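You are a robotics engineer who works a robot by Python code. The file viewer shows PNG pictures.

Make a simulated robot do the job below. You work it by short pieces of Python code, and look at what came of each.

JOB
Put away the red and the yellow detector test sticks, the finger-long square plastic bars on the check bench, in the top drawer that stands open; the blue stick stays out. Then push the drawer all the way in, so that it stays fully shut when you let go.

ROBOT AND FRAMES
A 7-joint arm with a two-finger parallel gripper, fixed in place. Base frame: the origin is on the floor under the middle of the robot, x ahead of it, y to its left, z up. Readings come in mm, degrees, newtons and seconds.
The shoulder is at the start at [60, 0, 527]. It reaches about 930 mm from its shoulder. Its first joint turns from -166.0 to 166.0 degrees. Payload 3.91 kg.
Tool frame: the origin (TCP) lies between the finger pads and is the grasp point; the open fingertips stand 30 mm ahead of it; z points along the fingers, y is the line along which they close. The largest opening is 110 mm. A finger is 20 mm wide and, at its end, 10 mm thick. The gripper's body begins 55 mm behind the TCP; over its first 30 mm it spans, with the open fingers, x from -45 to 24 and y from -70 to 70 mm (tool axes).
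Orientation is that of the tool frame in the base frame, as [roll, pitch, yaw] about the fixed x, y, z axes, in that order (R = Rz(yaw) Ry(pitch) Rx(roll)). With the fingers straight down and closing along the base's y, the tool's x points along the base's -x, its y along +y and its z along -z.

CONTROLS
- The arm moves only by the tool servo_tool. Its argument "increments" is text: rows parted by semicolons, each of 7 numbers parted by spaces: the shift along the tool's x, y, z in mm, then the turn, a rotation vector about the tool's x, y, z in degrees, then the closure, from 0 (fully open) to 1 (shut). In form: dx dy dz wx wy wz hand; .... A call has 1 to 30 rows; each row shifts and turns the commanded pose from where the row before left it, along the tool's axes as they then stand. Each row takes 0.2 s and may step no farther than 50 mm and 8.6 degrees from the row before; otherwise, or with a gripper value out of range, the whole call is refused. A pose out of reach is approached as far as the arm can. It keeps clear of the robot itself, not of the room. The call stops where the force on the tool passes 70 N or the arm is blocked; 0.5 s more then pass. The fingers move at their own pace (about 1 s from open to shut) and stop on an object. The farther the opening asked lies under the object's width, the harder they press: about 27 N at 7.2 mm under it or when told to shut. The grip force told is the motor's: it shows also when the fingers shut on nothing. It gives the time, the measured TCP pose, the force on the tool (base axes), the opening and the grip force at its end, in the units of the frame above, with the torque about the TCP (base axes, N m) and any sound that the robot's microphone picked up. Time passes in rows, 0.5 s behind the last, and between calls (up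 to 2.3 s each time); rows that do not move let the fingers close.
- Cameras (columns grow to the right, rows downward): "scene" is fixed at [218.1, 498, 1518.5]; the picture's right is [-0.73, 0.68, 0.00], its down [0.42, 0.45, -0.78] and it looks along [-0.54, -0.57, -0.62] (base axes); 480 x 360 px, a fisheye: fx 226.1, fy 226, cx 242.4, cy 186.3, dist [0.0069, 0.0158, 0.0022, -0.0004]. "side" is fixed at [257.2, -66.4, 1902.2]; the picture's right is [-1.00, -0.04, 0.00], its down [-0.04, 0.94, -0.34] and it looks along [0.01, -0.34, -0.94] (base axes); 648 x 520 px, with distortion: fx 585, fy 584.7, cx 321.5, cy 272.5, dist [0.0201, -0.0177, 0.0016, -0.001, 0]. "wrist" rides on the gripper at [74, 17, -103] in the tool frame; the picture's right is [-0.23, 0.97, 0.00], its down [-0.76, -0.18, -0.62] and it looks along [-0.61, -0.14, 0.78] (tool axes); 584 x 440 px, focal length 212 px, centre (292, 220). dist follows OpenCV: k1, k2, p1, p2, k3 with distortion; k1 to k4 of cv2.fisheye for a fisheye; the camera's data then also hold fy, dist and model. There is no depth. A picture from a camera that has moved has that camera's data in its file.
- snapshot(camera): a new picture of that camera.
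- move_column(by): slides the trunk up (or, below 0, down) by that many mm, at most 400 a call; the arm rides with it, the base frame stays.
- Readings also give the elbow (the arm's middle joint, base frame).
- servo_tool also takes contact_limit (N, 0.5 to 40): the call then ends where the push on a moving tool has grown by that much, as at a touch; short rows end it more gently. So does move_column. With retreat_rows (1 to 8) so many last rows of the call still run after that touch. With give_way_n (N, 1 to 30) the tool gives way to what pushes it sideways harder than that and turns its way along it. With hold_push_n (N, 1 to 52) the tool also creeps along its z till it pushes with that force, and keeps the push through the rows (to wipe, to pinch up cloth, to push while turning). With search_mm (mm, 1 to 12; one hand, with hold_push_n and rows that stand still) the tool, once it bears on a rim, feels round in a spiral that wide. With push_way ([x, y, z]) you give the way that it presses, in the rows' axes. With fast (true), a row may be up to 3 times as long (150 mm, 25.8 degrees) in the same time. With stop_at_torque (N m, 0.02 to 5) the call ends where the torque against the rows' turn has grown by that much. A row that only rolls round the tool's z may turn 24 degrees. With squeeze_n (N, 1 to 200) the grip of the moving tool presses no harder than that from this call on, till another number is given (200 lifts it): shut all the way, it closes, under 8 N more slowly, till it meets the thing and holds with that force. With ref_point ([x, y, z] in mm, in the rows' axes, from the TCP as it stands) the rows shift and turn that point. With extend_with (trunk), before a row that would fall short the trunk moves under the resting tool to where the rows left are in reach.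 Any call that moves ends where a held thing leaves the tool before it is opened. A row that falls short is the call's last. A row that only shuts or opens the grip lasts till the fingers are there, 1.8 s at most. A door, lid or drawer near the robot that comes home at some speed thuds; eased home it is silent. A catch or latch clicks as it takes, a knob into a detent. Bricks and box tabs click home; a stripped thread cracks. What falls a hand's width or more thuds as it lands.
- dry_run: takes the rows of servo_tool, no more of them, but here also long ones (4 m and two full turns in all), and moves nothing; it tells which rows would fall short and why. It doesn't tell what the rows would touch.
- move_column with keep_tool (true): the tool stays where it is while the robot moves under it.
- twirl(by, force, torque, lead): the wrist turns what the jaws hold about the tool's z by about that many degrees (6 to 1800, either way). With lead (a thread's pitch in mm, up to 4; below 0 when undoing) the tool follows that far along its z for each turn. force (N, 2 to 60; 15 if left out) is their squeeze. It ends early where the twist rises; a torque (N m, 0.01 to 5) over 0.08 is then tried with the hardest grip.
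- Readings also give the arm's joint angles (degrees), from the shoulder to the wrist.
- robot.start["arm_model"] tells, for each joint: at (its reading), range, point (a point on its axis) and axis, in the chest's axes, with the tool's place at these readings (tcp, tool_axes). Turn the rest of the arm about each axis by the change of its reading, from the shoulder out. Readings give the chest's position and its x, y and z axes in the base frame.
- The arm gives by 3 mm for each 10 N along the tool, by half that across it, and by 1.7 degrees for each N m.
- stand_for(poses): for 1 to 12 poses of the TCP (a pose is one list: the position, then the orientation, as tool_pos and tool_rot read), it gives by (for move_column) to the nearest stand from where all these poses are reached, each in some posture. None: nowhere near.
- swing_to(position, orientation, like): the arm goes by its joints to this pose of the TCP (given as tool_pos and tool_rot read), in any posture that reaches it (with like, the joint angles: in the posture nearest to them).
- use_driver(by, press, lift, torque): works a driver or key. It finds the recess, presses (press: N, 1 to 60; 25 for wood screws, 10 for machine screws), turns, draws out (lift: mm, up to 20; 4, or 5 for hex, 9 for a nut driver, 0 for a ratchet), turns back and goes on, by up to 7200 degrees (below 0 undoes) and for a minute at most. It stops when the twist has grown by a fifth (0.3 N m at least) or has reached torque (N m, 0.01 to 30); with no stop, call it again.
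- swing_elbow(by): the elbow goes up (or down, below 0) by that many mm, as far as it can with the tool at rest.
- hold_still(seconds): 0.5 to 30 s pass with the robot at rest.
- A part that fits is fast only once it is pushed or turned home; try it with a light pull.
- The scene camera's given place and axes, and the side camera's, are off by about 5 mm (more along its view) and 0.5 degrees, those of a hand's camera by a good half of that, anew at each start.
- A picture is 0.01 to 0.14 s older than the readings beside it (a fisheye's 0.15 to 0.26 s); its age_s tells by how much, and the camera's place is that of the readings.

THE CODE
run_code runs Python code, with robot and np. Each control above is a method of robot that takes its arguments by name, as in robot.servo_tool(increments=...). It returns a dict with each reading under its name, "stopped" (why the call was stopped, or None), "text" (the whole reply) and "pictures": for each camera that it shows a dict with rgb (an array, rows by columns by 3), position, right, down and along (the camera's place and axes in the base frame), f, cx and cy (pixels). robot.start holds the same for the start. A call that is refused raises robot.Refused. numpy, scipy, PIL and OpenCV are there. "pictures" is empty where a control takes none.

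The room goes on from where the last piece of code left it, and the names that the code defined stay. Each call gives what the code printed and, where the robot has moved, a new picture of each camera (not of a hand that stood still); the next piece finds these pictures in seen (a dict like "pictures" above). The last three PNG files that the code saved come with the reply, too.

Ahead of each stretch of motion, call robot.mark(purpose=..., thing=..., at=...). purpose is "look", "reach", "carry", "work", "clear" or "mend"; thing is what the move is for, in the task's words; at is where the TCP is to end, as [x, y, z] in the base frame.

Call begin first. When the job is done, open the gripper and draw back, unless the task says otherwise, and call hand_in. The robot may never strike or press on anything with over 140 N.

Request:
begin()

```text
The code runs in /workdir/runs/start0.
clock: 0.0
tool_pos: [338.0, 12.2, 830.9]
tool_rot: [180.0, 0.0, 180.0]
force: [0.2, -0.3, -0.2]
ft_torque: [0.01, 0.01, 0.0]
gripper_width: 109.9
grip_force: 0.1
joint angles: [32.5, -14.1, 24.7, 85.7, 6.1, 107.1, -6.7]
elbow: [19.0, 45.4, 900.7]
trunk travel left (down, up): [-82.0, 108.0]
chest position: [-0.1, 0.2, 527.2]
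chest axes: [[1.0, 0.0, -0.0004], [0.0, 1.0, -0.0013], [0.0004, 0.0013, 1.0]]
at 0 s; pictures: scene, wrist, side
```

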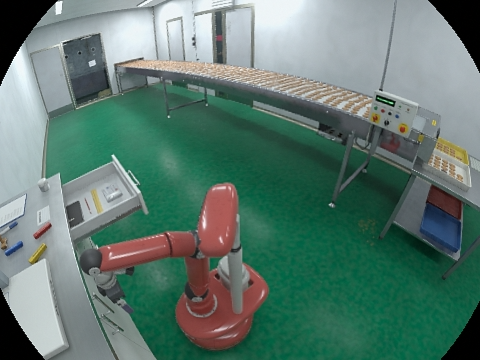

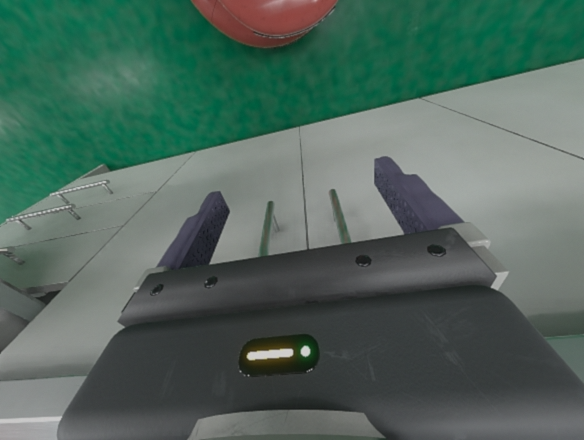

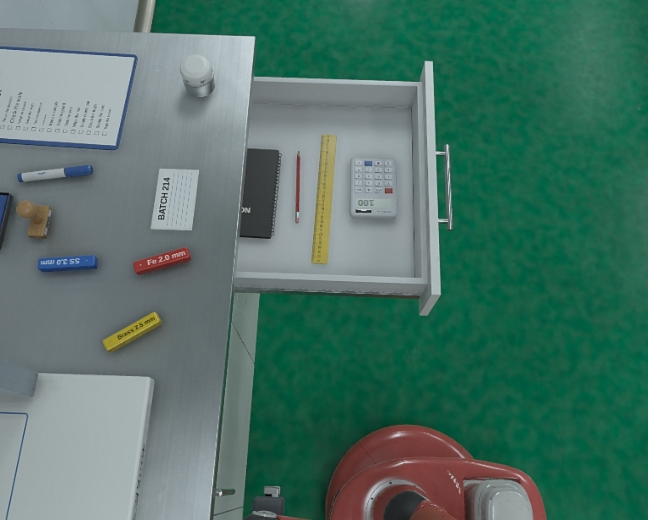

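```python
import numpy as np, cv2
from PIL import Image
s=robot.start
print({k:v for k,v in s.items() if k not in('pictures',)})
for k,p in s['pictures'].items():
    print(k,{a:b for a,b in p.items() if a!='rgb'})
    Image.fromarray(p['rgb']).save(f'{k}0.png')
def crop(p,box,sc,name):
    im=Image.fromarray(p['rgb'] if isinstance(p,dict) else p).crop(box)
    im=im.resize((im.width*sc,im.height*sc),Image.BICUBIC); im.save(name)
crop(s['pictures']['side'],(0,0,648,520),2,'a.png')
crop(s['pictures']['scene'],(0,140,180,360),5,'b.png')
```

```text
{'stopped': None, 'text': 'clock: 0.0\ntool_pos: [338.0, 12.2, 830.9]\ntool_rot: [180.0, 0.0, 180.0]\nforce: [0.2, -0.3, -0.2]\nft_torque: [0.01, 0.01, 0.0]\ngripper_width: 109.9\ngrip_force: 0.1\njoint angles: [32.5, -14.1, 24.7, 85.7, 6.1, 107.1, -6.7]\nelbow: [19.0, 45.4, 900.7]\ntrunk travel left (down, up): [-82.0, 108.0]\nchest position: [-0.1, 0.2, 527.2]\nchest axes: [[1.0, 0.0, -0.0004], [0.0, 1.0, -0.0013], [0.0004, 0.0013, 1.0]]', 'clock': 0.0, 'tool_pos': [338.0, 12.2, 830.9], 'tool_rot': [180.0, 0.0, 180.0], 'force': [0.2, -0.3, -0.2], 'ft_torque': [0.01, 0.01, 0.0], 'gripper_width': 109.9, 'grip_force': 0.1, 'joint angles': [32.5, -14.1, 24.7, 85.7, 6.1, 107.1, -6.7], 'elbow': [19.0, 45.4, 900.7], 'trunk travel left (down, up)': [-82.0, 108.0], 'chest position': [-0.1, 0.2, 527.2], 'chest axes': [[1.0, 0.0, -0.0004], [0.0, 1.0, -0.0013], [0.0004, 0.0013, 1.0]], 'arm_model': {'at': [32.49, -14.06, 24.66, 85.67, 6.09, 107.05, -6.72], 'range': [[-164.0, 164.0], [-84.0, 118.0], [-147.0, 147.0], [2.0, 147.0], [-164.0, 164.0], [-115.0, 115.0], [-172.0, 172.0]], 'point': [[59.9, -0.5, -167.3], [59.8, -0.7, 0.2], [36.7, 13.8, 109.2], [19.7, 43.0, 371.9], [114.1, 35.9, 440.5], [337.3, 9.7, 509.5], [337.3, 9.8, 439.5]], 'axis':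 [[0.0004, 0.0013, -1.0], [0.5371, 0.8435, 0.0013], [-0.2053, 0.1292, 0.9701], [0.1468, 0.9841, -0.1], [0.9494, -0.1118, 0.2936], [0.1165, 0.9932, 0.0015], [0.0005, 0.0014, -1.0]], 'slides': [False, False, False, False, False, False, False], 'tcp': [337.4, 10.0, 304.5], 'tool_axes': [[-1.0, -0.0006, -0.0005], [-0.0006, 1.0, 0.0014], [0.0005, 0.0014, -1.0]]}}
scene {'position': array([ 218.1,  498. , 1518.5]), 'right': array([-0.7297,  0.6837,  0.    ]), 'down': array([ 0.4243,  0.4529, -0.7841]), 'along': array([-0.5361, -0.5722, -0.6206]), 'f': 226.1, 'cx': 242.4, 'cy': 186.3, 'fy': 226.0, 'dist': array([ 0.0069,  0.0158,  0.0022, -0.0004]), 'model': 'fisheye', 'age_s': 0.216}
wrist {'position': array([262.3,  30. , 931.9]), 'right': array([ 0.2268,  0.9739, -0.0025]), 'down': array([ 0.7622, -0.1759,  0.6229]), 'along': array([ 0.6063, -0.1433, -0.7822]), 'f': 212.1, 'cx': 292.0, 'cy': 220.0, 'age_s': 0.017}
side {'position': array([ 257.2,  -66.4, 1902.2]), 'right': array([-0.9991, -0.0416,  0.    ]), 'down': array([-0.0391,  0.9395, -0.3402]), 'along': array([ 0.0141, -0.3399, -0.9403]), 'f': 585.0, 'cx': 321.5, 'cy': 272.5, 'fy': 584.7, 'dist': array([ 0.0201, -0.0177,  0.0016, -0.001 ,  0.    ]), 'model': 'radial', 'age_s': 0.107}
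at 0 s; pictures: side0.png, a.png, b.png
```

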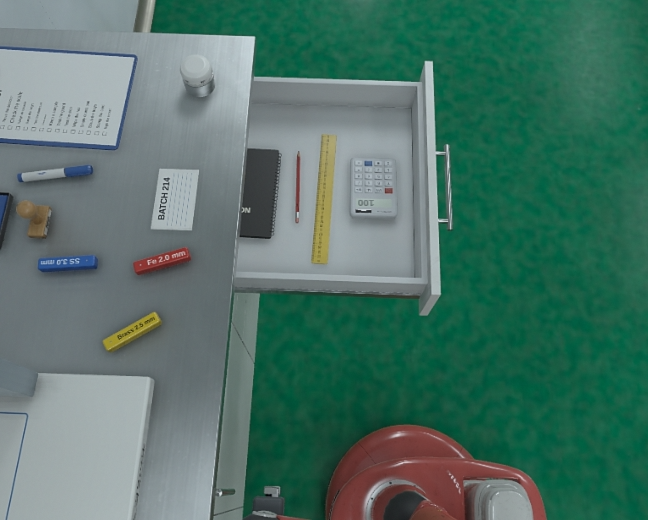

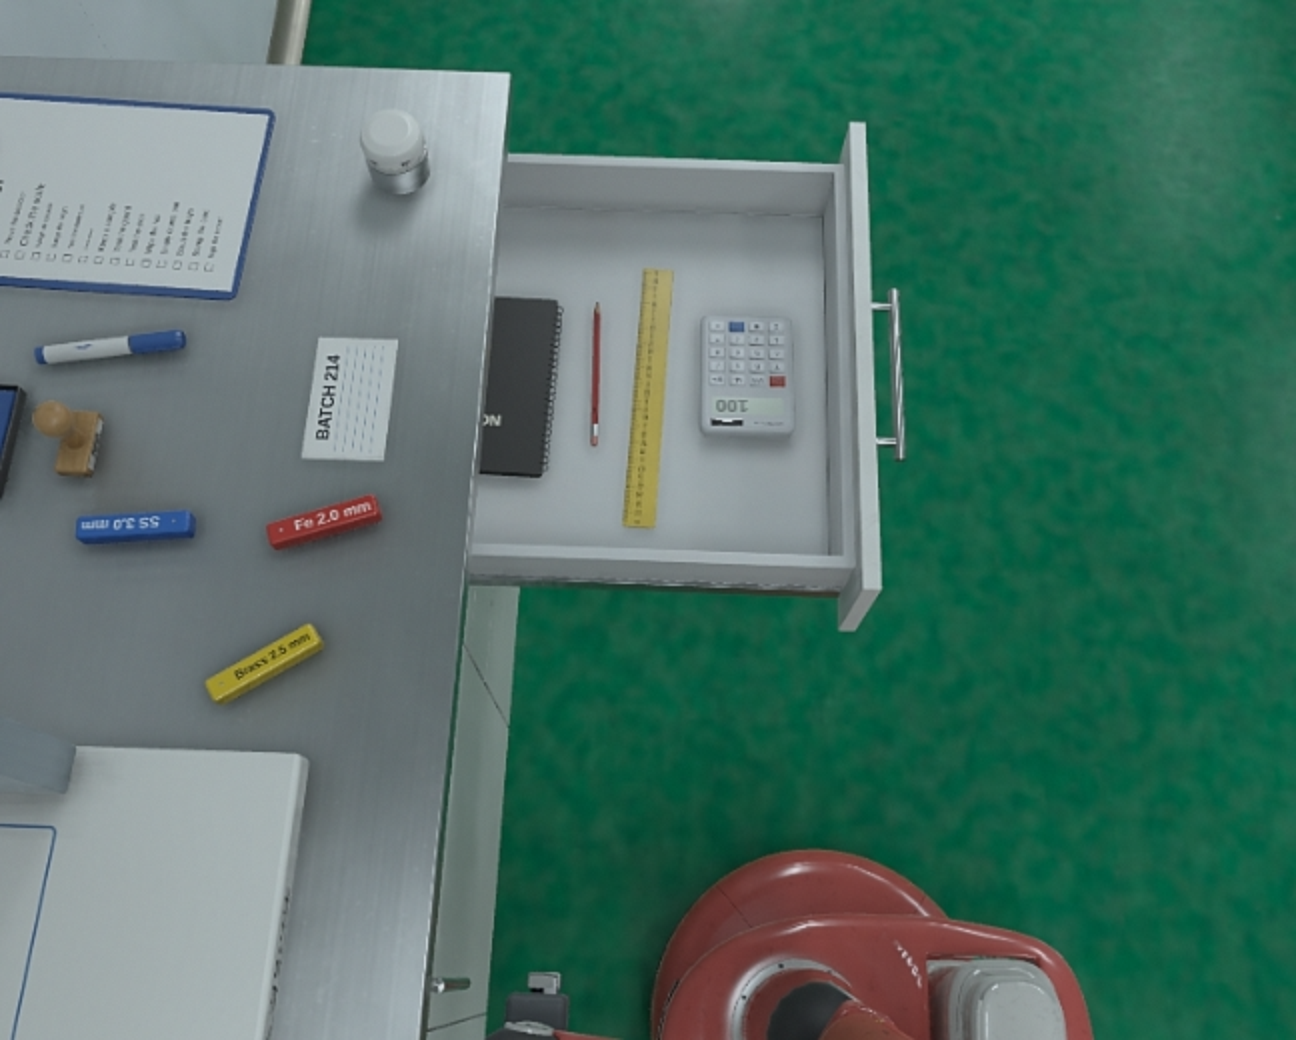

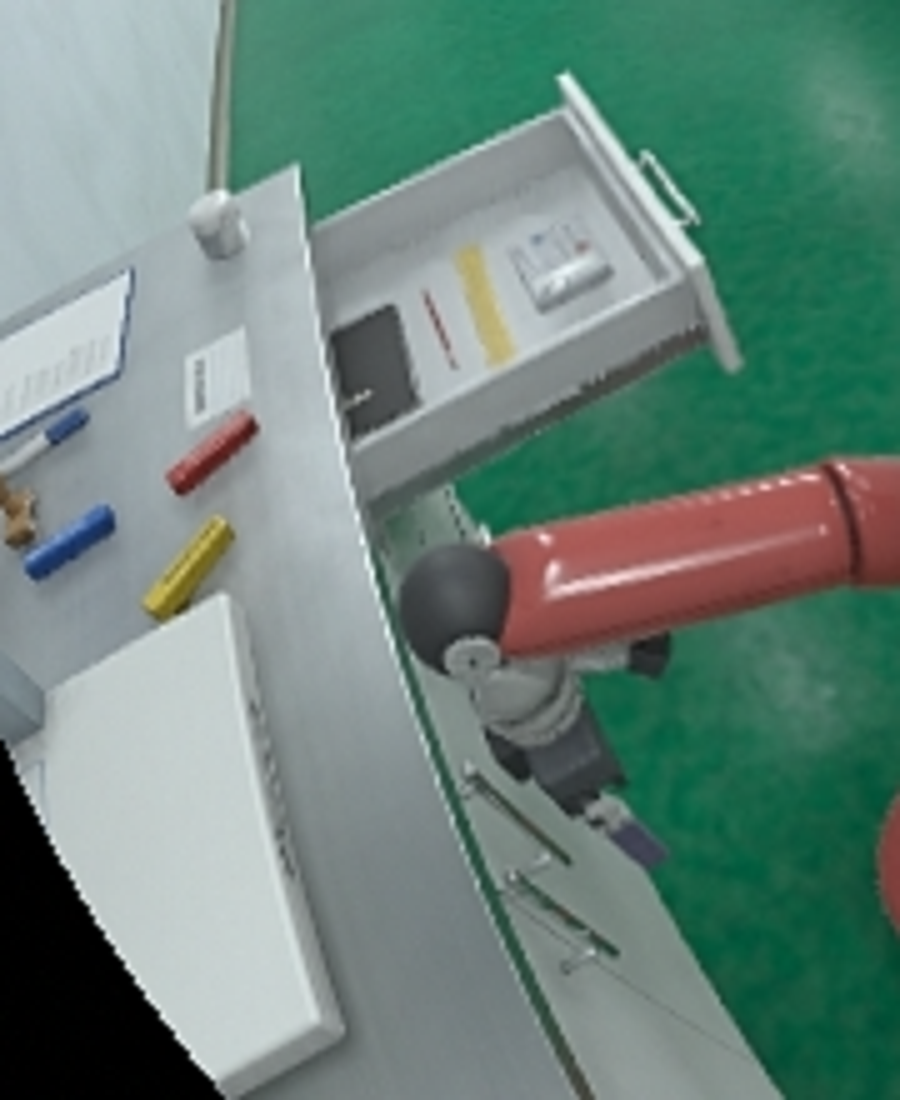

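```python
from scipy.spatial.transform import Rotation as Rot
def ray(p,uv):
    K=np.array([[p['f'],0,p['cx']],[0,p.get('fy',p['f']),p['cy']],[0,0,1.]])
    pt=np.array(uv,float).reshape(1,1,2)
    if p.get('model')=='fisheye':
        n=cv2.fisheye.undistortPoints(pt,K,np.array(p['dist'],float))[0,0]
    elif 'dist' in p:
        n=cv2.undistortPoints(pt,K,np.array(p['dist'],float))[0,0]
    else:
        n=np.array([(uv[0]-p['cx'])/p['f'],(uv[1]-p['cy'])/p['f']])
    d=n[0]*np.array(p['right'])+n[1]*np.array(p['down'])+np.array(p['along'])
    return np.array(p['position'],float),d/np.linalg.norm(d)
def proj(p,X):
    X=np.atleast_2d(np.array(X,float))-p['position']
    c=np.stack([X@p['right'],X@p['down'],X@p['along']],1)
    K=np.array([[p['f'],0,p['cx']],[0,p.get('fy',p['f']),p['cy']],[0,0,1.]])
    if p.get('model')=='fisheye':
        return cv2.fisheye.projectPoints(c.reshape(-1,1,3),np.zeros(3),np.zeros(3),K,np.array(p['dist'],float))[0].reshape(-1,2)
    return cv2.projectPoints(c,np.zeros(3),np.zeros(3),K,np.array(p.get('dist',np.zeros(5)),float))[0].reshape(-1,2)
def tri(*obs):
    A=np.zeros((3,3));b=np.zeros(3);rs=[]
    for p,uv in obs:
        o,d=ray(p,uv);M=np.eye(3)-np.outer(d,d);A+=M;b+=M@o;rs.append((o,M))
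    X=np.linalg.solve(A,b)
    return X.round(1),[round(float(np.linalg.norm(M@(X-o))),1) for o,M in rs]
def onz(p,uv,z):
    o,d=ray(p,uv);return (o+d*(z-o[2])/d[2]).round(1)
P0=s['pictures'];SC=P0['scene'];SD=P0['side'];W0=P0['wrist']
def sd(u,v):return (SD,((u+.5)/2-.5,(v+.5)/2-.5))
def sc(u,v):return (SC,((u+.5)/5-.5,140+(v+.5)/5-.5))
for n,a,b in [('bench corner',(510,73),(298,164)),('card1',(398,340),(245,326)),('card2',(319,338),(186,360)),('card3',(302,459),(188,428)),
 ('red',(324,518),(210,450)),('yellow',(264,660),(188,563)),('blue',(135,524),(68,538)),('front far top',(857,123),(563,73)),('front near top',(871,588),(697,262)),('front near bottom',(848,630),(735,368)),
 ('handle far',(894,290),(646,151)),('handle near',(901,459),(698,222)),('ruler far',(658,270),(466,247)),('ruler near',(639,527),(502,364)),('scale corner',(305,756),(224,593)),('clip corner',(273,111),(133,270)),('clip corner2',(236,298),(122,373)),('jar top',(392,133),(213,205)),('nb',(558,299),(395,305))]:
    print(n,*tri(sd(*a),sc(*b)))
```

```text
bench corner [ 429.7 -958.9  899. ] [6.7, 6.7]
card1 [ 513.4 -627.8  906.5] [4.1, 4.1]
card2 [ 590.  -627.8  904.7] [4.3, 4.3]
card3 [ 585.7 -496.6  912.4] [4.5, 4.5]
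red [ 557.8 -437.3  917.2] [2.9, 2.9]
yellow [ 589.9 -304.   920.1] [3.5, 3.5]
blue [ 723.3 -423.8  920.2] [3.8, 3.8]
front far top [  54.8 -937.3  866.1] [7.1, 7.1]
front near top [  55.2 -406.6  869.6] [5.1, 5.1]
front near bottom [  54.7 -406.6  727.4] [3.6, 3.6]
handle far [   5.6 -774.9  795.2] [7.0, 7.0]
handle near [   8.2 -570.1  801.1] [4.8, 4.8]
ruler far [ 264.9 -811.   762.6] [6.8, 6.8]
ruler near [ 273.3 -478.4  816.6] [5.5, 5.5]
scale corner [ 540.7 -219.1  942.8] [0.7, 0.7]
clip corner [ 673.3 -895.3  902.6] [5.6, 5.6]
clip corner2 [ 674.8 -667.3  906.9] [5.3, 5.3]
jar top [ 527.8 -829.1  956.9] [8.1, 8.1]
nb [ 376.1 -770.9  758.7] [6.5, 6.5]
at 0 s; pictures: none, as the robot has not moved
```

```python
def z_(uv,z): return onz(*sd(*uv),z)
for n,uv,z in [('corner',(510,73),900),('edge',(468,570),900),('edge2',(420,1030),900),('red a',(272,533),920),('red b',(377,505),920),('yel a',(212,690),920),('yel b',(318,634),920),('blue a',(77,526),920),('blue b',(193,521),920),
 ('front far top L',(850,123),866),('front far top R',(865,123),866),('front near top L',(862,588),866),('front near top R',(881,588),866),
 ('far wall top in',(510,163),845),('far wall top in',(833,173),845),('near wall top in',(472,546),845),('near wall top in',(842,557),845),('near wall top out',(842,569),845),
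 ('floor far corner',(823,216),750),('floor far',(505,207),750),('calc',(703,316),765),('calc',(792,316),765),('calc',(792,435),765),('calc',(701,433),765),
 ('ruler',(644,269),750),('ruler',(673,270),750),('ruler',(654,527),750),('ruler',(624,526),750),('pencil',(597,303),753),('pencil',(595,445),753),('nb',(562,299),760),('nb',(547,476),760),('handle',(894,290),797),('handle',(901,459),797)]:
    print(n,z_(uv,z))
crop(SD,(20,220,220,380),6,'a.png')
crop(SD,(225,50,475,330),4,'b.png')
crop(W0,(0,0,584,440),2,'c.png')
```

```text
corner [ 436.3 -957.9  900. ]
edge [ 429.6 -398.6  900. ]
edge2 [431.3 -15.4 900. ]
red a [ 604.2 -419.7  920. ]
red b [ 513.9 -450.4  920. ]
yel a [ 633.5 -275.6  920. ]
yel b [ 550.4 -328.3  920. ]
blue a [ 778.6 -419.3  920. ]
blue b [ 676.4 -428.3  920. ]
front far top L [  69.5 -936.6  866. ]
front far top R [  53.3 -937.2  866. ]
front near top L [  68.1 -407.5  866. ]
front near top R [  50.5 -408.2  866. ]
far wall top in [ 436.5 -885.3  845. ]
far wall top in [  85.3 -887.1  845. ]
near wall top in [ 437.5 -441.2  845. ]
near wall top in [  82.7 -444.8  845. ]
near wall top out [  82.9 -432.7  845. ]
floor far corner [  82.3 -900.   750. ]
floor far [ 453.5 -896.8  750. ]
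calc [ 219.4 -751.8  765. ]
calc [ 120.4 -755.9  765. ]
calc [ 120.6 -609.9  765. ]
calc [ 218.  -608.2  765. ]
ruler [ 287.8 -819.6  750. ]
ruler [ 254.6 -819.6  750. ]
ruler [ 264.3 -504.1  750. ]
ruler [ 295.9 -503.9  750. ]
pencil [ 338.9 -770.8  753. ]
pencil [ 331.5 -594.8  753. ]
nb [ 378. -770.  760.]
nb [ 379.9 -553.4  760. ]
handle [  13.1 -773.6  797. ]
handle [  12.2 -572.   797. ]
at 0 s; pictures: a.png, b.png, c.png
```

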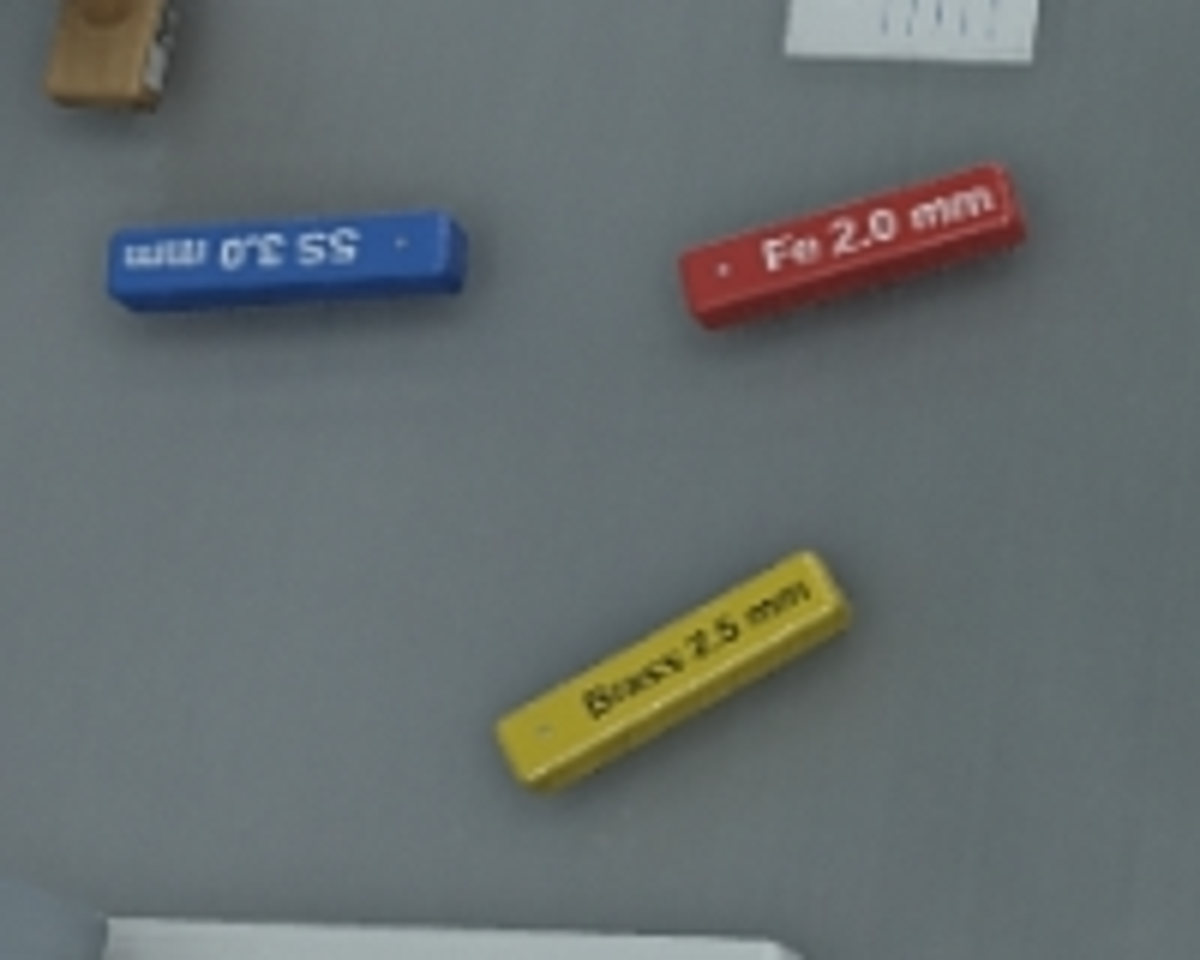

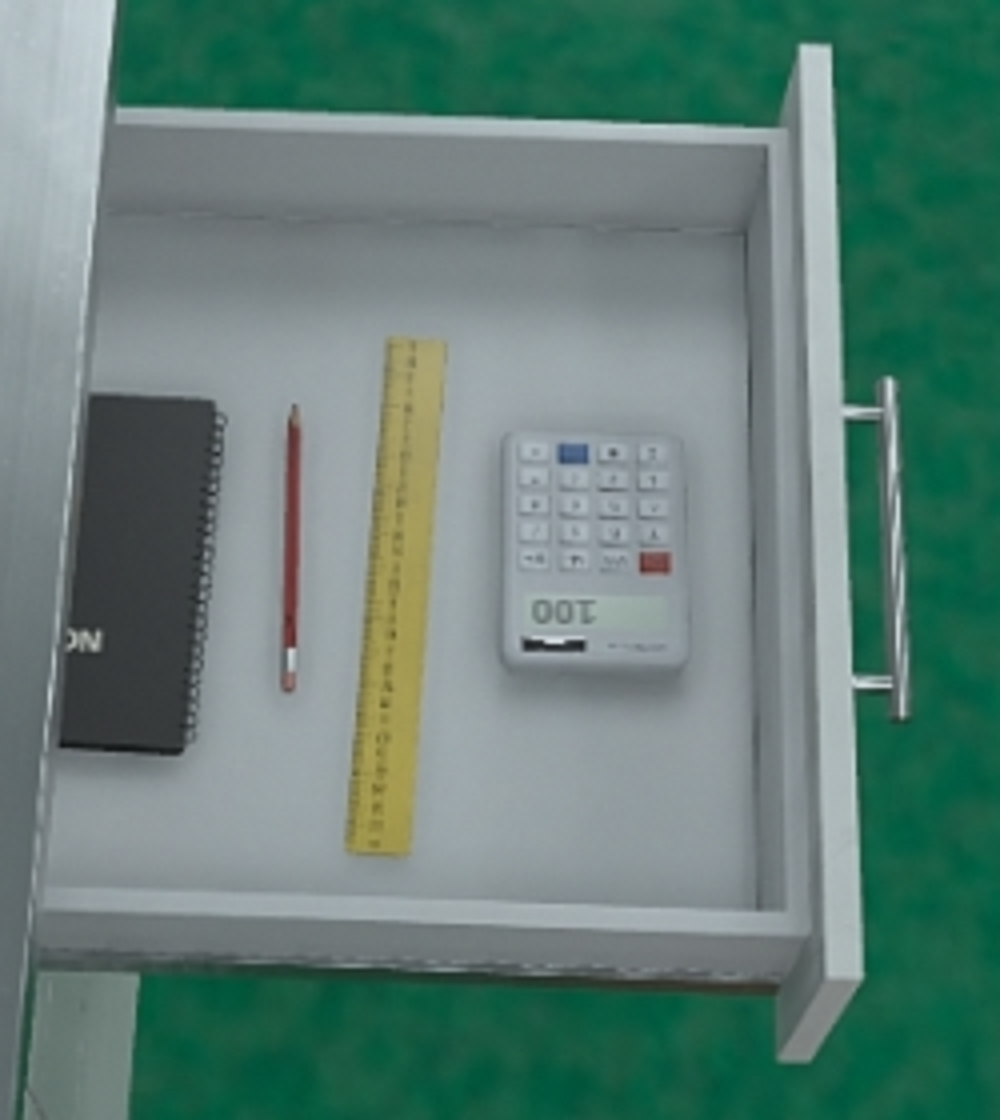

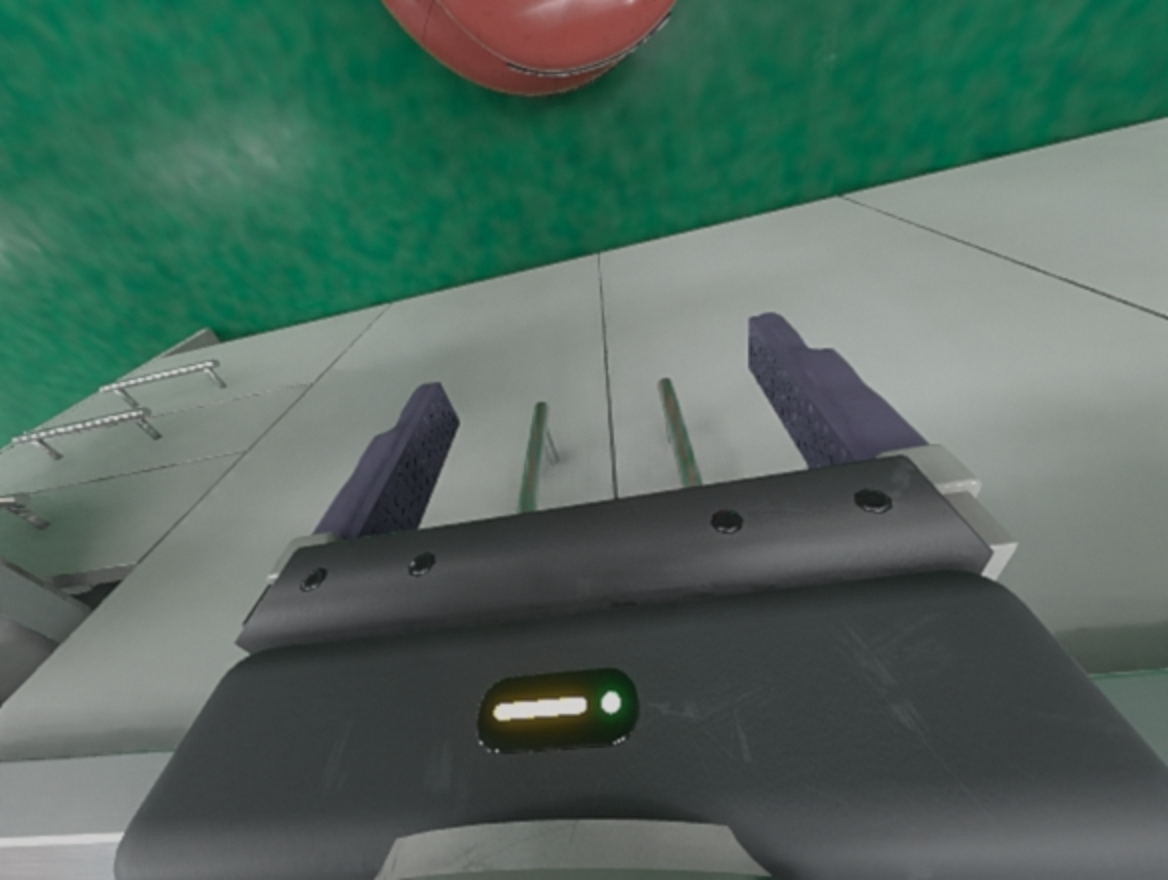

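```python
AM=s['arm_model']
q0=np.array(AM['at']);QR=np.array(AM['range']);PT=np.array(AM['point']);AX=np.array(AM['axis']);AX/=np.linalg.norm(AX,axis=1)[:,None]
def fk(q,zc=635.):
    R=np.eye(3);t=np.array([0,0,zc]);pts=[]
    for i in range(7):
        pts.append(R@PT[i]+t)
        Ri=Rot.from_rotvec(AX[i]*np.radians(q[i]-q0[i])).as_matrix()
        t=t+R@(PT[i]-Ri@PT[i]);R=R@Ri
    return R@np.array(AM['tcp'])+t,R@np.array(AM['tool_axes']).T,np.array(pts)
def ori(psi,th,phi=0,top=True):
    # heading psi, lean th from straight down toward heading, side lean phi about heading axis
    R0=np.diag([1,-1,-1.]) if top else np.diag([-1,1,-1.])
    return Rot.from_euler('z',psi,degrees=True).as_matrix()@Rot.from_euler('x',phi,degrees=True).as_matrix()@Rot.from_euler('y',-th,degrees=True).as_matrix()@R0
def rpy(R):return Rot.from_matrix(R).as_euler('xyz',degrees=True).round(2).tolist()
for n,G,psi in[('red',np.array([557,-436,910.]),18.8),('yel',np.array([592,-302,910.]),32.4)]:
  for th,phi in[(0,0),(35,0),(40,0),(45,0),(50,0),(55,0),(60,0),(35,-10),(40,-10),(45,-10),(35,-15),(40,-15)]:
    R=ori(psi,th,phi);p=G-20*R[:,2];w=p-205*R[:,2]
    r=robot.stand_for(poses=[p.round(1).tolist()+rpy(R)])
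    print(n,th,phi,round(np.linalg.norm(w-[60,0,635])),r['text'][:150].replace('\n',' | '))
im=cv2.resize(SC['rgb'][230:330,65:165],None,fx=10,fy=10,interpolation=cv2.INTER_CUBIC)
for X in [[338,12,831],[262,30,932],[338,12,1036],[338,12,966],[338,72,801],[338,-48,801],[383,82,886],[314,82,886],[383,12,916],[383,82,916],[314,82,916]]:
    u=proj(SC,X)[0];cv2.circle(im,(int((u[0]-65+.5)*10),int((u[1]-230+.5)*10)),5,(255,255,0),-1)
Image.fromarray(im).save('a.png')
crop(SD,(220,460,340,520),8,'b.png')
```

```text
red 0 0 829 by: None
red 35 0 761 by: None
red 40 0 750 by: None
red 45 0 739 by: None
red 50 0 727 by: None
red 55 0 716 by: None
red 60 0 705 by: None
red 35 -10 736 by: None
red 40 -10 726 by: None
red 45 -10 716 by: None
red 35 -15 722 by: None
red 40 -15 713 by: None
yel 0 0 790 by: None
yel 35 0 726 by: None
yel 40 0 716 by: None
yel 45 0 705 by: None
yel 50 0 694 by: None
yel 55 0 682 by: 100.0
yel 60 0 671 by: 100.0
yel 35 -10 701 by: None
yel 40 -10 692 by: None
yel 45 -10 682 by: 100.0
yel 35 -15 688 by: None
yel 40 -15 679 by: 100.0
at 0 s; pictures: scene, wrist, side, a.png, b.png
```

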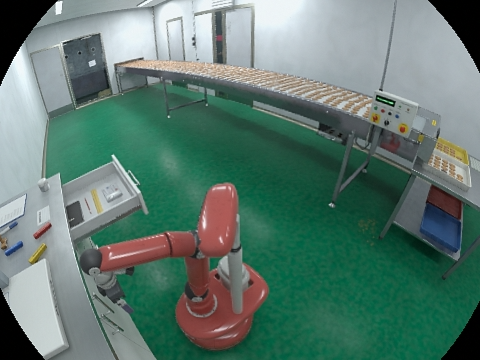

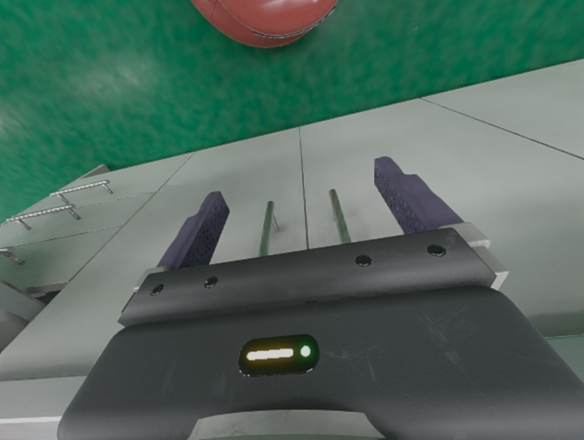

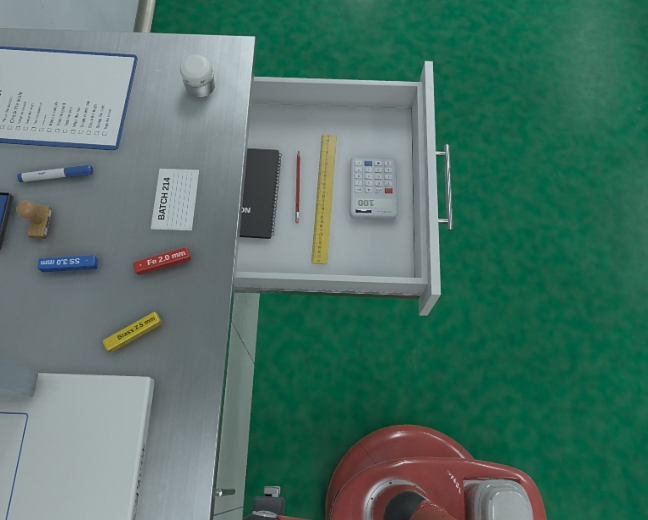

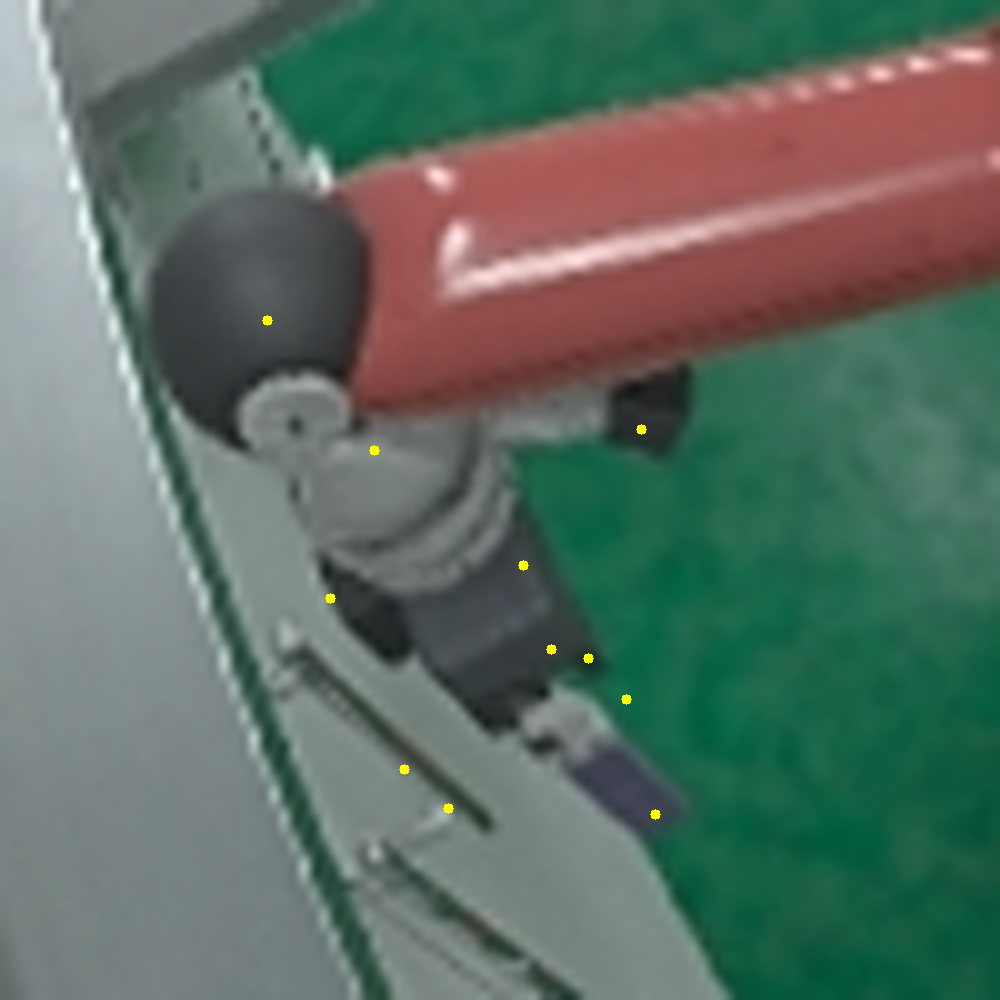

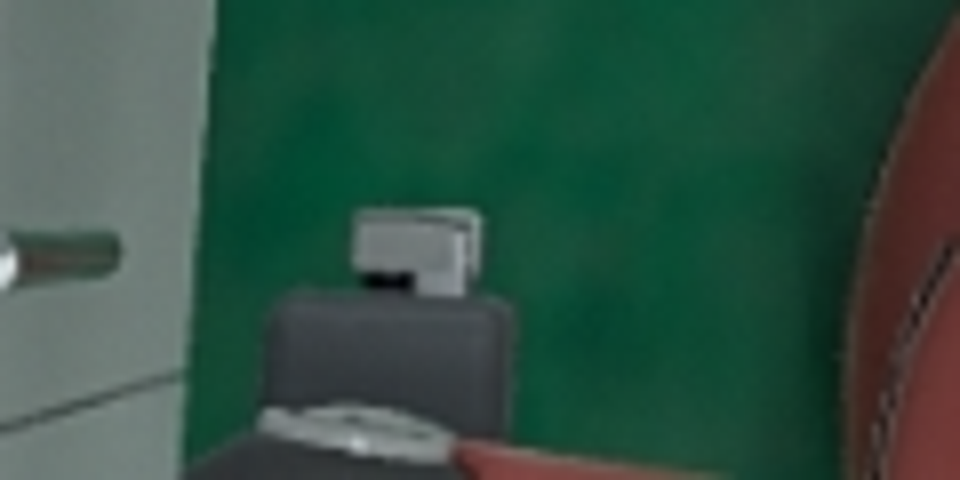

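```python
cur=s
def pose(r):return np.array(r['tool_pos'],float),Rot.from_euler('xyz',r['tool_rot'],degrees=True).as_matrix()
def rows_from(p0,R0,seq):
    out=[]
    for p,R,h in seq:
        d=R0.T@(np.array(p)-p0);w=Rot.from_matrix(R0.T@R).as_rotvec(degrees=True)
        out.append(' '.join(f'{v:.3f}' for v in [*d,*w,h]));p0,R0=np.array(p,float),R
    return '; '.join(out)
p0,R0=pose(cur)
for q4 in (2,12,20,30,40,50):
    q=q0.copy();q[3]=q4;pp=fk(q)[2];print(q4,np.linalg.norm(pp[5]-pp[1]))
for D in(680,690,700,710,715,720,730):
    u=np.array([340,-450,440.]);u/=np.linalg.norm(u);w=np.array([60,0,527])+u*D
    R=ori(18.8,45,-10,False);p=w+205*R[:,2]
    r=robot.dry_run(increments=rows_from(p0,R0,[(p,R,0)]))
    print(D,r['text'])
```

```text
2 721.3367254328195
12 724.1266320233233
20 722.3964530015523
30 715.2949911769086
40 702.7586890036623
50 684.8834475304391
680 every row is in reach
690 every row is in reach
700 every row is in reach
710 every row is in reach
715 every row is in reach
720 every row is in reach
730 would fall short: row 1 (row 1: the arm is stretched; short by 10.0 mm and 1.0 degrees; the last pose is in reach with the trunk moved by 50.0 mm; with extend_with the robot looks for a place from which the rows are in reach)
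at 0 s; pictures: scene, wrist, side
```

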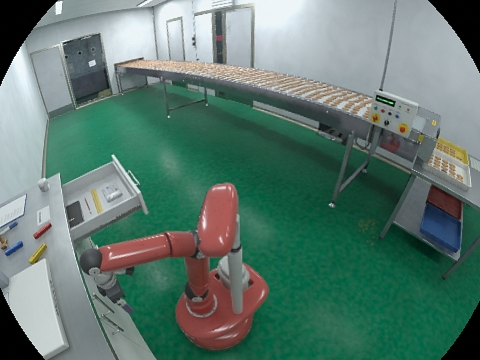

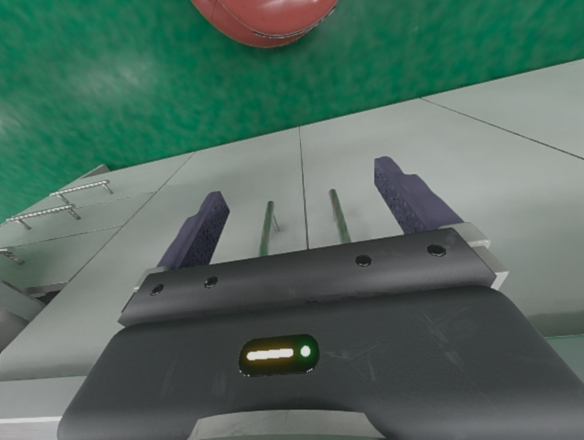

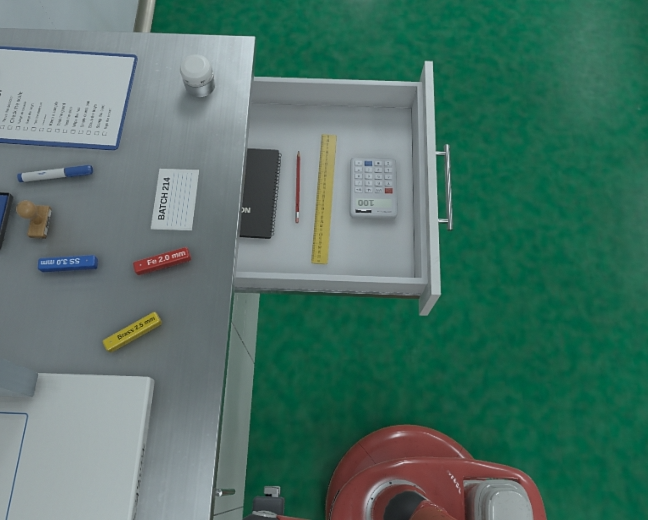

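```python
from scipy.interpolate import CubicSpline, PchipInterpolator
from scipy.spatial.transform import RotationSpline
hand=0.0
def path(start,wps,h0,vmax=42.,wmax=7.5,ramp=3):
    P=np.array([start[0]]+[w[0] for w in wps],float);Rs=Rot.from_matrix(np.array([start[1]]+[w[1] for w in wps]));H=[h0]+[w[2] for w in wps]
    seg=[max(np.linalg.norm(P[i+1]-P[i])/vmax,np.degrees((Rs[i].inv()*Rs[i+1]).magnitude())/wmax,1e-3) for i in range(len(P)-1)]
    T=np.r_[0,np.cumsum(seg)];fp=PchipInterpolator(T,P)
    fr_=PchipInterpolator(T,(Rs[0].inv()*Rs).as_rotvec());fr=lambda t:Rs[0]*Rot.from_rotvec(fr_(t))
    tt=np.linspace(0,T[-1],400);pp=fp(tt);rr=fr(tt)
    ds=np.maximum(np.linalg.norm(np.diff(pp,axis=0),axis=1)/vmax,np.degrees((rr[:-1].inv()*rr[1:]).magnitude())/wmax)+1e-9
    S=np.r_[0,np.cumsum(ds)];n=1
    while True:
        v=np.array([min(1,(i+1)/(ramp+1),(n-i)/(ramp+1)) for i in range(n)])
        if v.sum()>=S[-1]:break
        n+=1
    t=np.interp(np.cumsum(v)/v.sum()*S[-1],S,tt)
    return [(fp(x),fr(x).as_matrix(),float(np.interp(x,T,H))) for x in t]
def show(r):
    print({k:r[k] for k in r if k not in('text','pictures','chest axes')})
def go(seq,**kw):
    global cur,hand
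    r=robot.servo_tool(increments=rows_from(*pose(cur),seq),**kw);cur=r;hand=seq[-1][2];print(r['text']);return r
def dry(seq):print(robot.dry_run(increments=rows_from(*pose(cur),seq))['text'])
def wd(p,R):return round(float(np.linalg.norm(np.array(p)-205*R[:,2]-[60,0,cur['chest position'][2]])))
def tcp(tip,R):return np.array(tip,float)-30*R[:,2]
robot.mark(purpose='reach',thing='yellow test stick',at=[581,-309,930])
cur=robot.move_column(by=108);print(cur['text'])
RY=ori(32.4,45,0,False);aY=np.array([np.cos(np.radians(32.4)),np.sin(np.radians(32.4)),0])
tipY=np.array([592,-302,909.])+8*aY
pre=tcp(tipY-85*aY+[0,0,45],RY)
seq=path(pose(cur),[(np.array([395,-170,985.]),ori(16,23,0,False),.3),(pre,RY,.5)],0)
print(len(seq),pre,[wd(p,R) for p,R,h in seq],wd(tcp(tipY,RY),RY));dry(seq)
W1=robot.snapshot(camera='wrist')['pictures']['wrist']
```

```text
clock: 1.9
tool_pos: [338.0, 12.2, 938.7]
tool_rot: [180.0, -0.1, 180.0]
force: [0.7, -0.2, 0.2]
ft_torque: [0.01, 0.01, 0.01]
gripper_width: 109.9
grip_force: 0.1
joint angles: [32.7, -14.1, 24.9, 85.8, 6.1, 107.0, -6.8]
elbow: [20.7, 46.2, 1006.9]
trunk travel left (down, up): [-190.0, 0.0]
chest position: [0.6, -0.6, 634.2]
chest axes: [[1.0, 0.0, -0.0004], [0.0, 1.0, -0.0014], [0.0004, 0.0014, 1.0]]
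13 [ 509.07584969 -354.62526602  975.21320344] [582, 587, 593, 604, 615, 626, 636, 651, 670, 691, 709, 721, 728] 709
would fall short: row 13 (row 13: joint 6 at its end (1 is at the shoulder); short by 7.0 mm and 1.0 degrees; no clear posture reaches the last pose from here; it does with the tool turned by [-18.0, -11.0, -21.0] degrees about the base axes; with extend_with the robot looks for a place from which the rows are in reach)
at 2 s; pictures: scene, wrist, side
```

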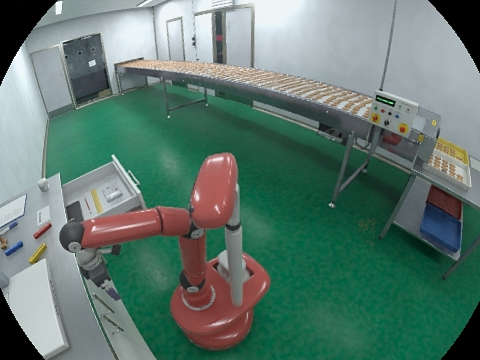

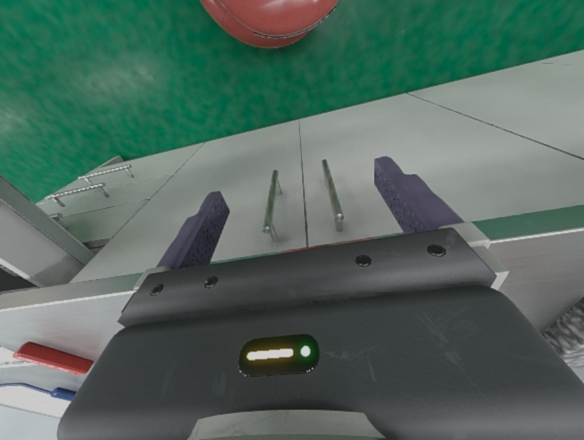

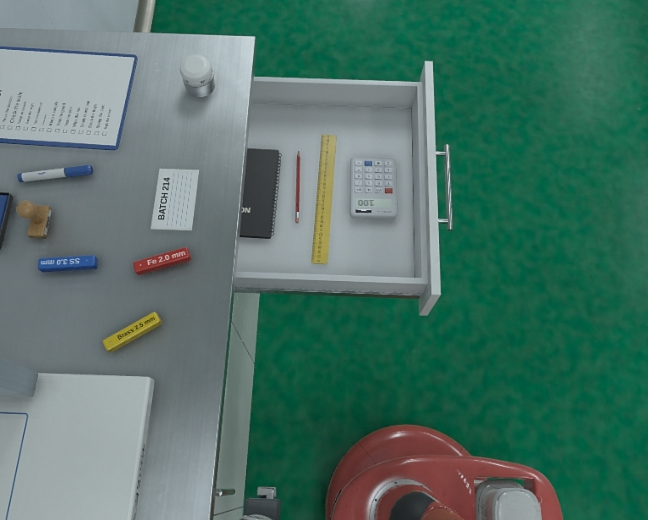

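```python
crop(W1,(0,170,146,440),4,'a.png')
crop(W1,(464,180,584,300),8,'b.png')
crop(W0,(0,340,120,440),8,'c.png')
def onx(p,uv,x):
    o,d=ray(p,uv);return (o+d*(x-o[0])/d[0]).round(1)
def ony(p,uv,y):
    o,d=ray(p,uv);return (o+d*(y-o[1])/d[1]).round(1)
print(W1['position'])
for u,v0,v1 in[(5,300,318),(60,295,312),(120,292,306),(500,232,246),(575,222,236)]:
    g=W1['rgb'][v0:v1,u].astype(float).mean(1);v=v0+g.argmax();print(u,v,onx(W1,(u,v),430))
for u,v0,v1 in[(5,410,430),(45,410,430)]:
    g=W0['rgb'][v0:v1,u].astype(float).mean(1);v=v0+g.argmax();print(u,v,onx(W0,(u,v),430))
```

```text
[ 262.9   29.7 1040.6]
5 310 [ 430.  -382.1  902.6]
60 302 [ 430.  -296.9  902.7]
120 293 [ 430.  -212.7  902.5]
500 240 [430.  177.4 905.8]
575 230 [430.  232.9 906.7]
5 420 [ 430.  -238.   900.4]
45 418 [ 430.  -199.4  900.4]
at 2 s; pictures: a.png, b.png, c.png
```

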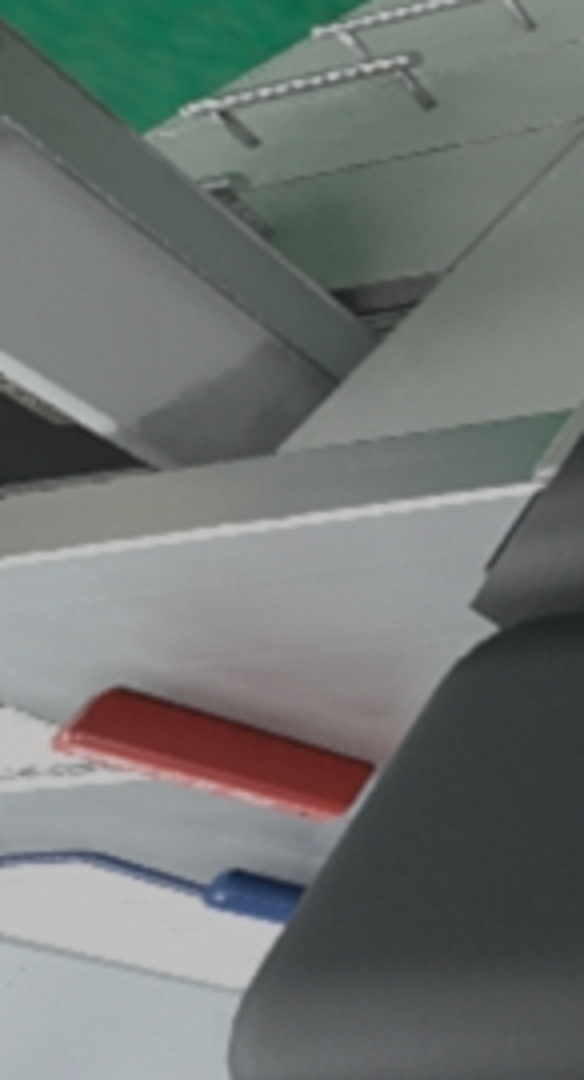

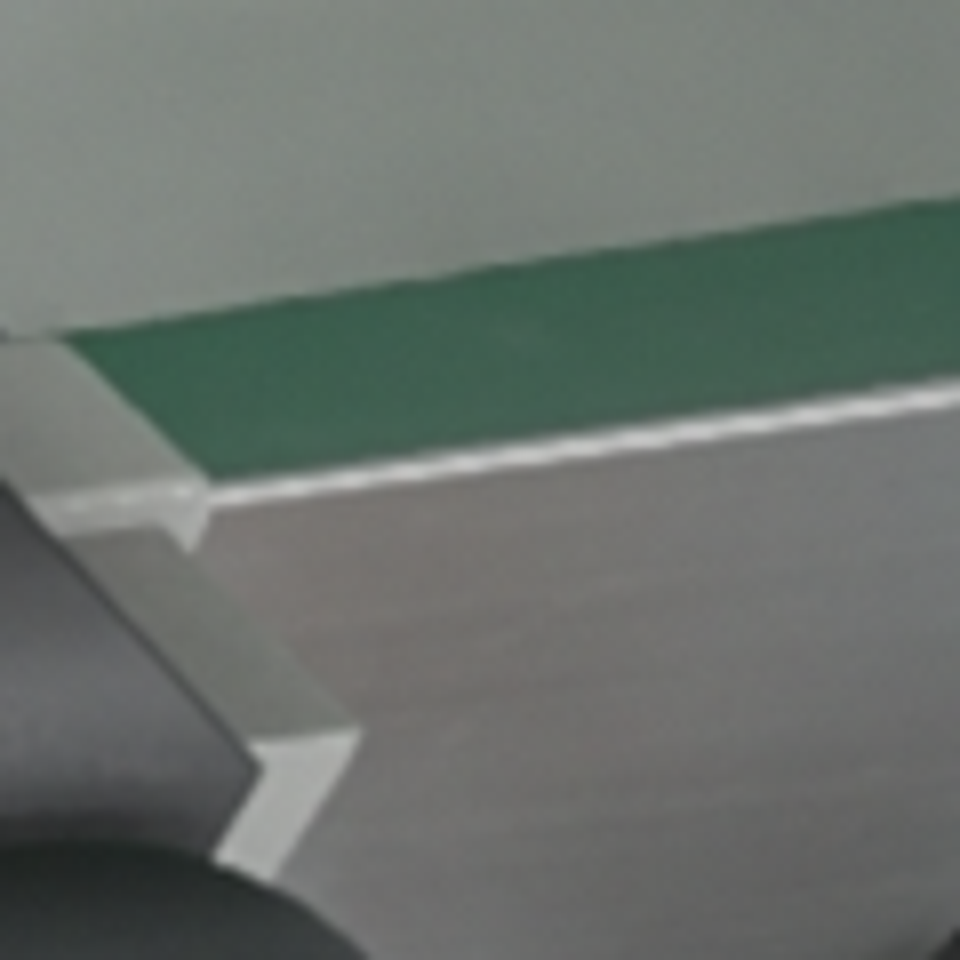

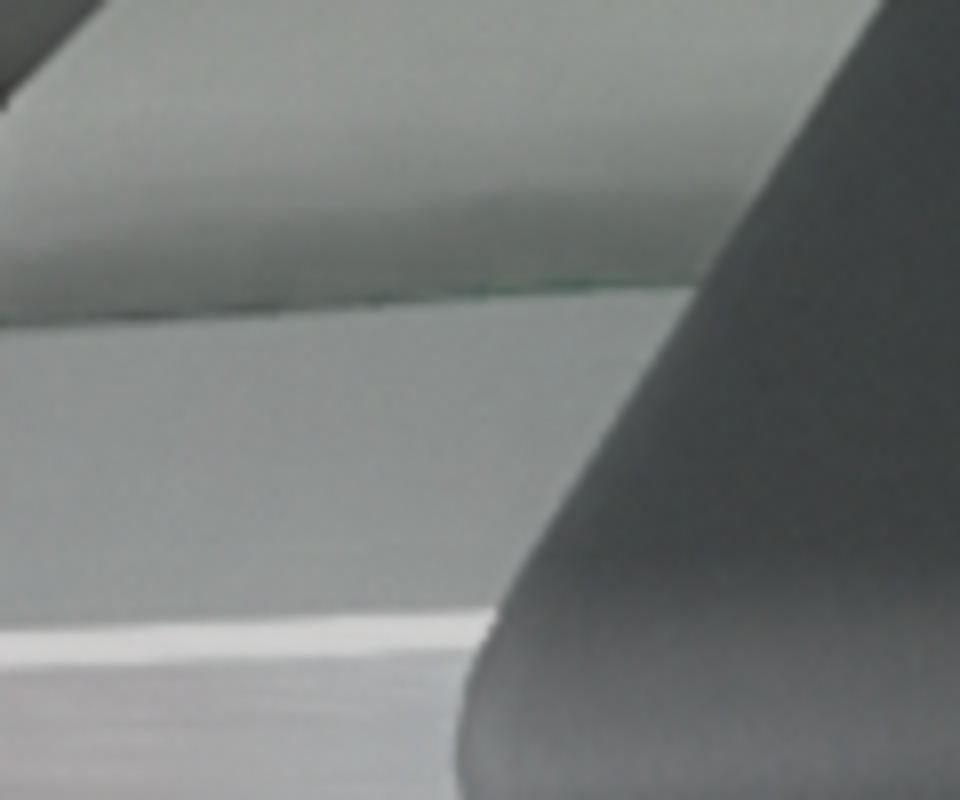

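```python
RY=ori(32.4,45,0,False);tipY=np.array([592,-302,910.])+8*aY
Rp=ori(24,46,0,False);pre=tcp(tipY-80*aY+[0,0,32],Rp)
seq=path(pose(cur),[(np.array([405,-180,980.]),ori(12,23,0,False),.3),(pre,Rp,.5)],0)
seq2=path((pre,Rp),[(tcp(tipY,RY),RY,.5)],.5)
print(len(seq),pre,[wd(p,R) for p,R,h in seq+seq2]);dry(seq+seq2)
for p,R,h in seq:print((p+30*R[:,2]).round(),(p+R@[74,17,-103]).round())
for psi,th,phi in[(10,45,-8),(8,45,-10),(10,48,-8),(5,45,-5),(0,45,0)]:
    R=ori(psi,th,phi,False);p=tcp([560,-435,912],R)
    print(psi,th,phi,wd(p,R));dry(seq+path((pre,Rp),[(p,R,.5)],.5))
```

```text
13 [ 511.49390115 -349.35698491  962.83975111] [583, 587, 594, 604, 614, 623, 633, 644, 658, 674, 686, 695, 700, 700, 702, 705, 708, 710]
every row is in reach
[341.   3. 912.] [ 264.   19. 1044.]
[347. -16. 918.] [ 265.   -2. 1047.]
[356. -44. 927.] [ 267.  -33. 1051.]
[371. -82. 938.] [ 272.  -75. 1054.]
[ 387. -119.  946.] [ 279. -118. 1054.]
[ 405. -156.  951.] [ 289. -161. 1050.]
[ 425. -192.  953.] [ 301. -203. 1042.]
[ 446. -228.  953.] [ 316. -246. 1032.]
[ 469. -262.  952.] [ 334. -287. 1020.]
[ 493. -294.  950.] [ 355. -327. 1006.]
[ 512. -318.  947.] [ 372. -356.  995.]
[ 525. -333.  944.] [ 384. -376.  986.]
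[ 531. -341.  942.] [ 390. -385.  981.]
10 45 -8 708
every row is in reach
8 45 -10 699
every row is in reach
10 48 -8 700
every row is in reach
5 45 -5 705
every row is in reach
0 45 0 706
every row is in reach
at 2 s; pictures: scene, wrist, side
```

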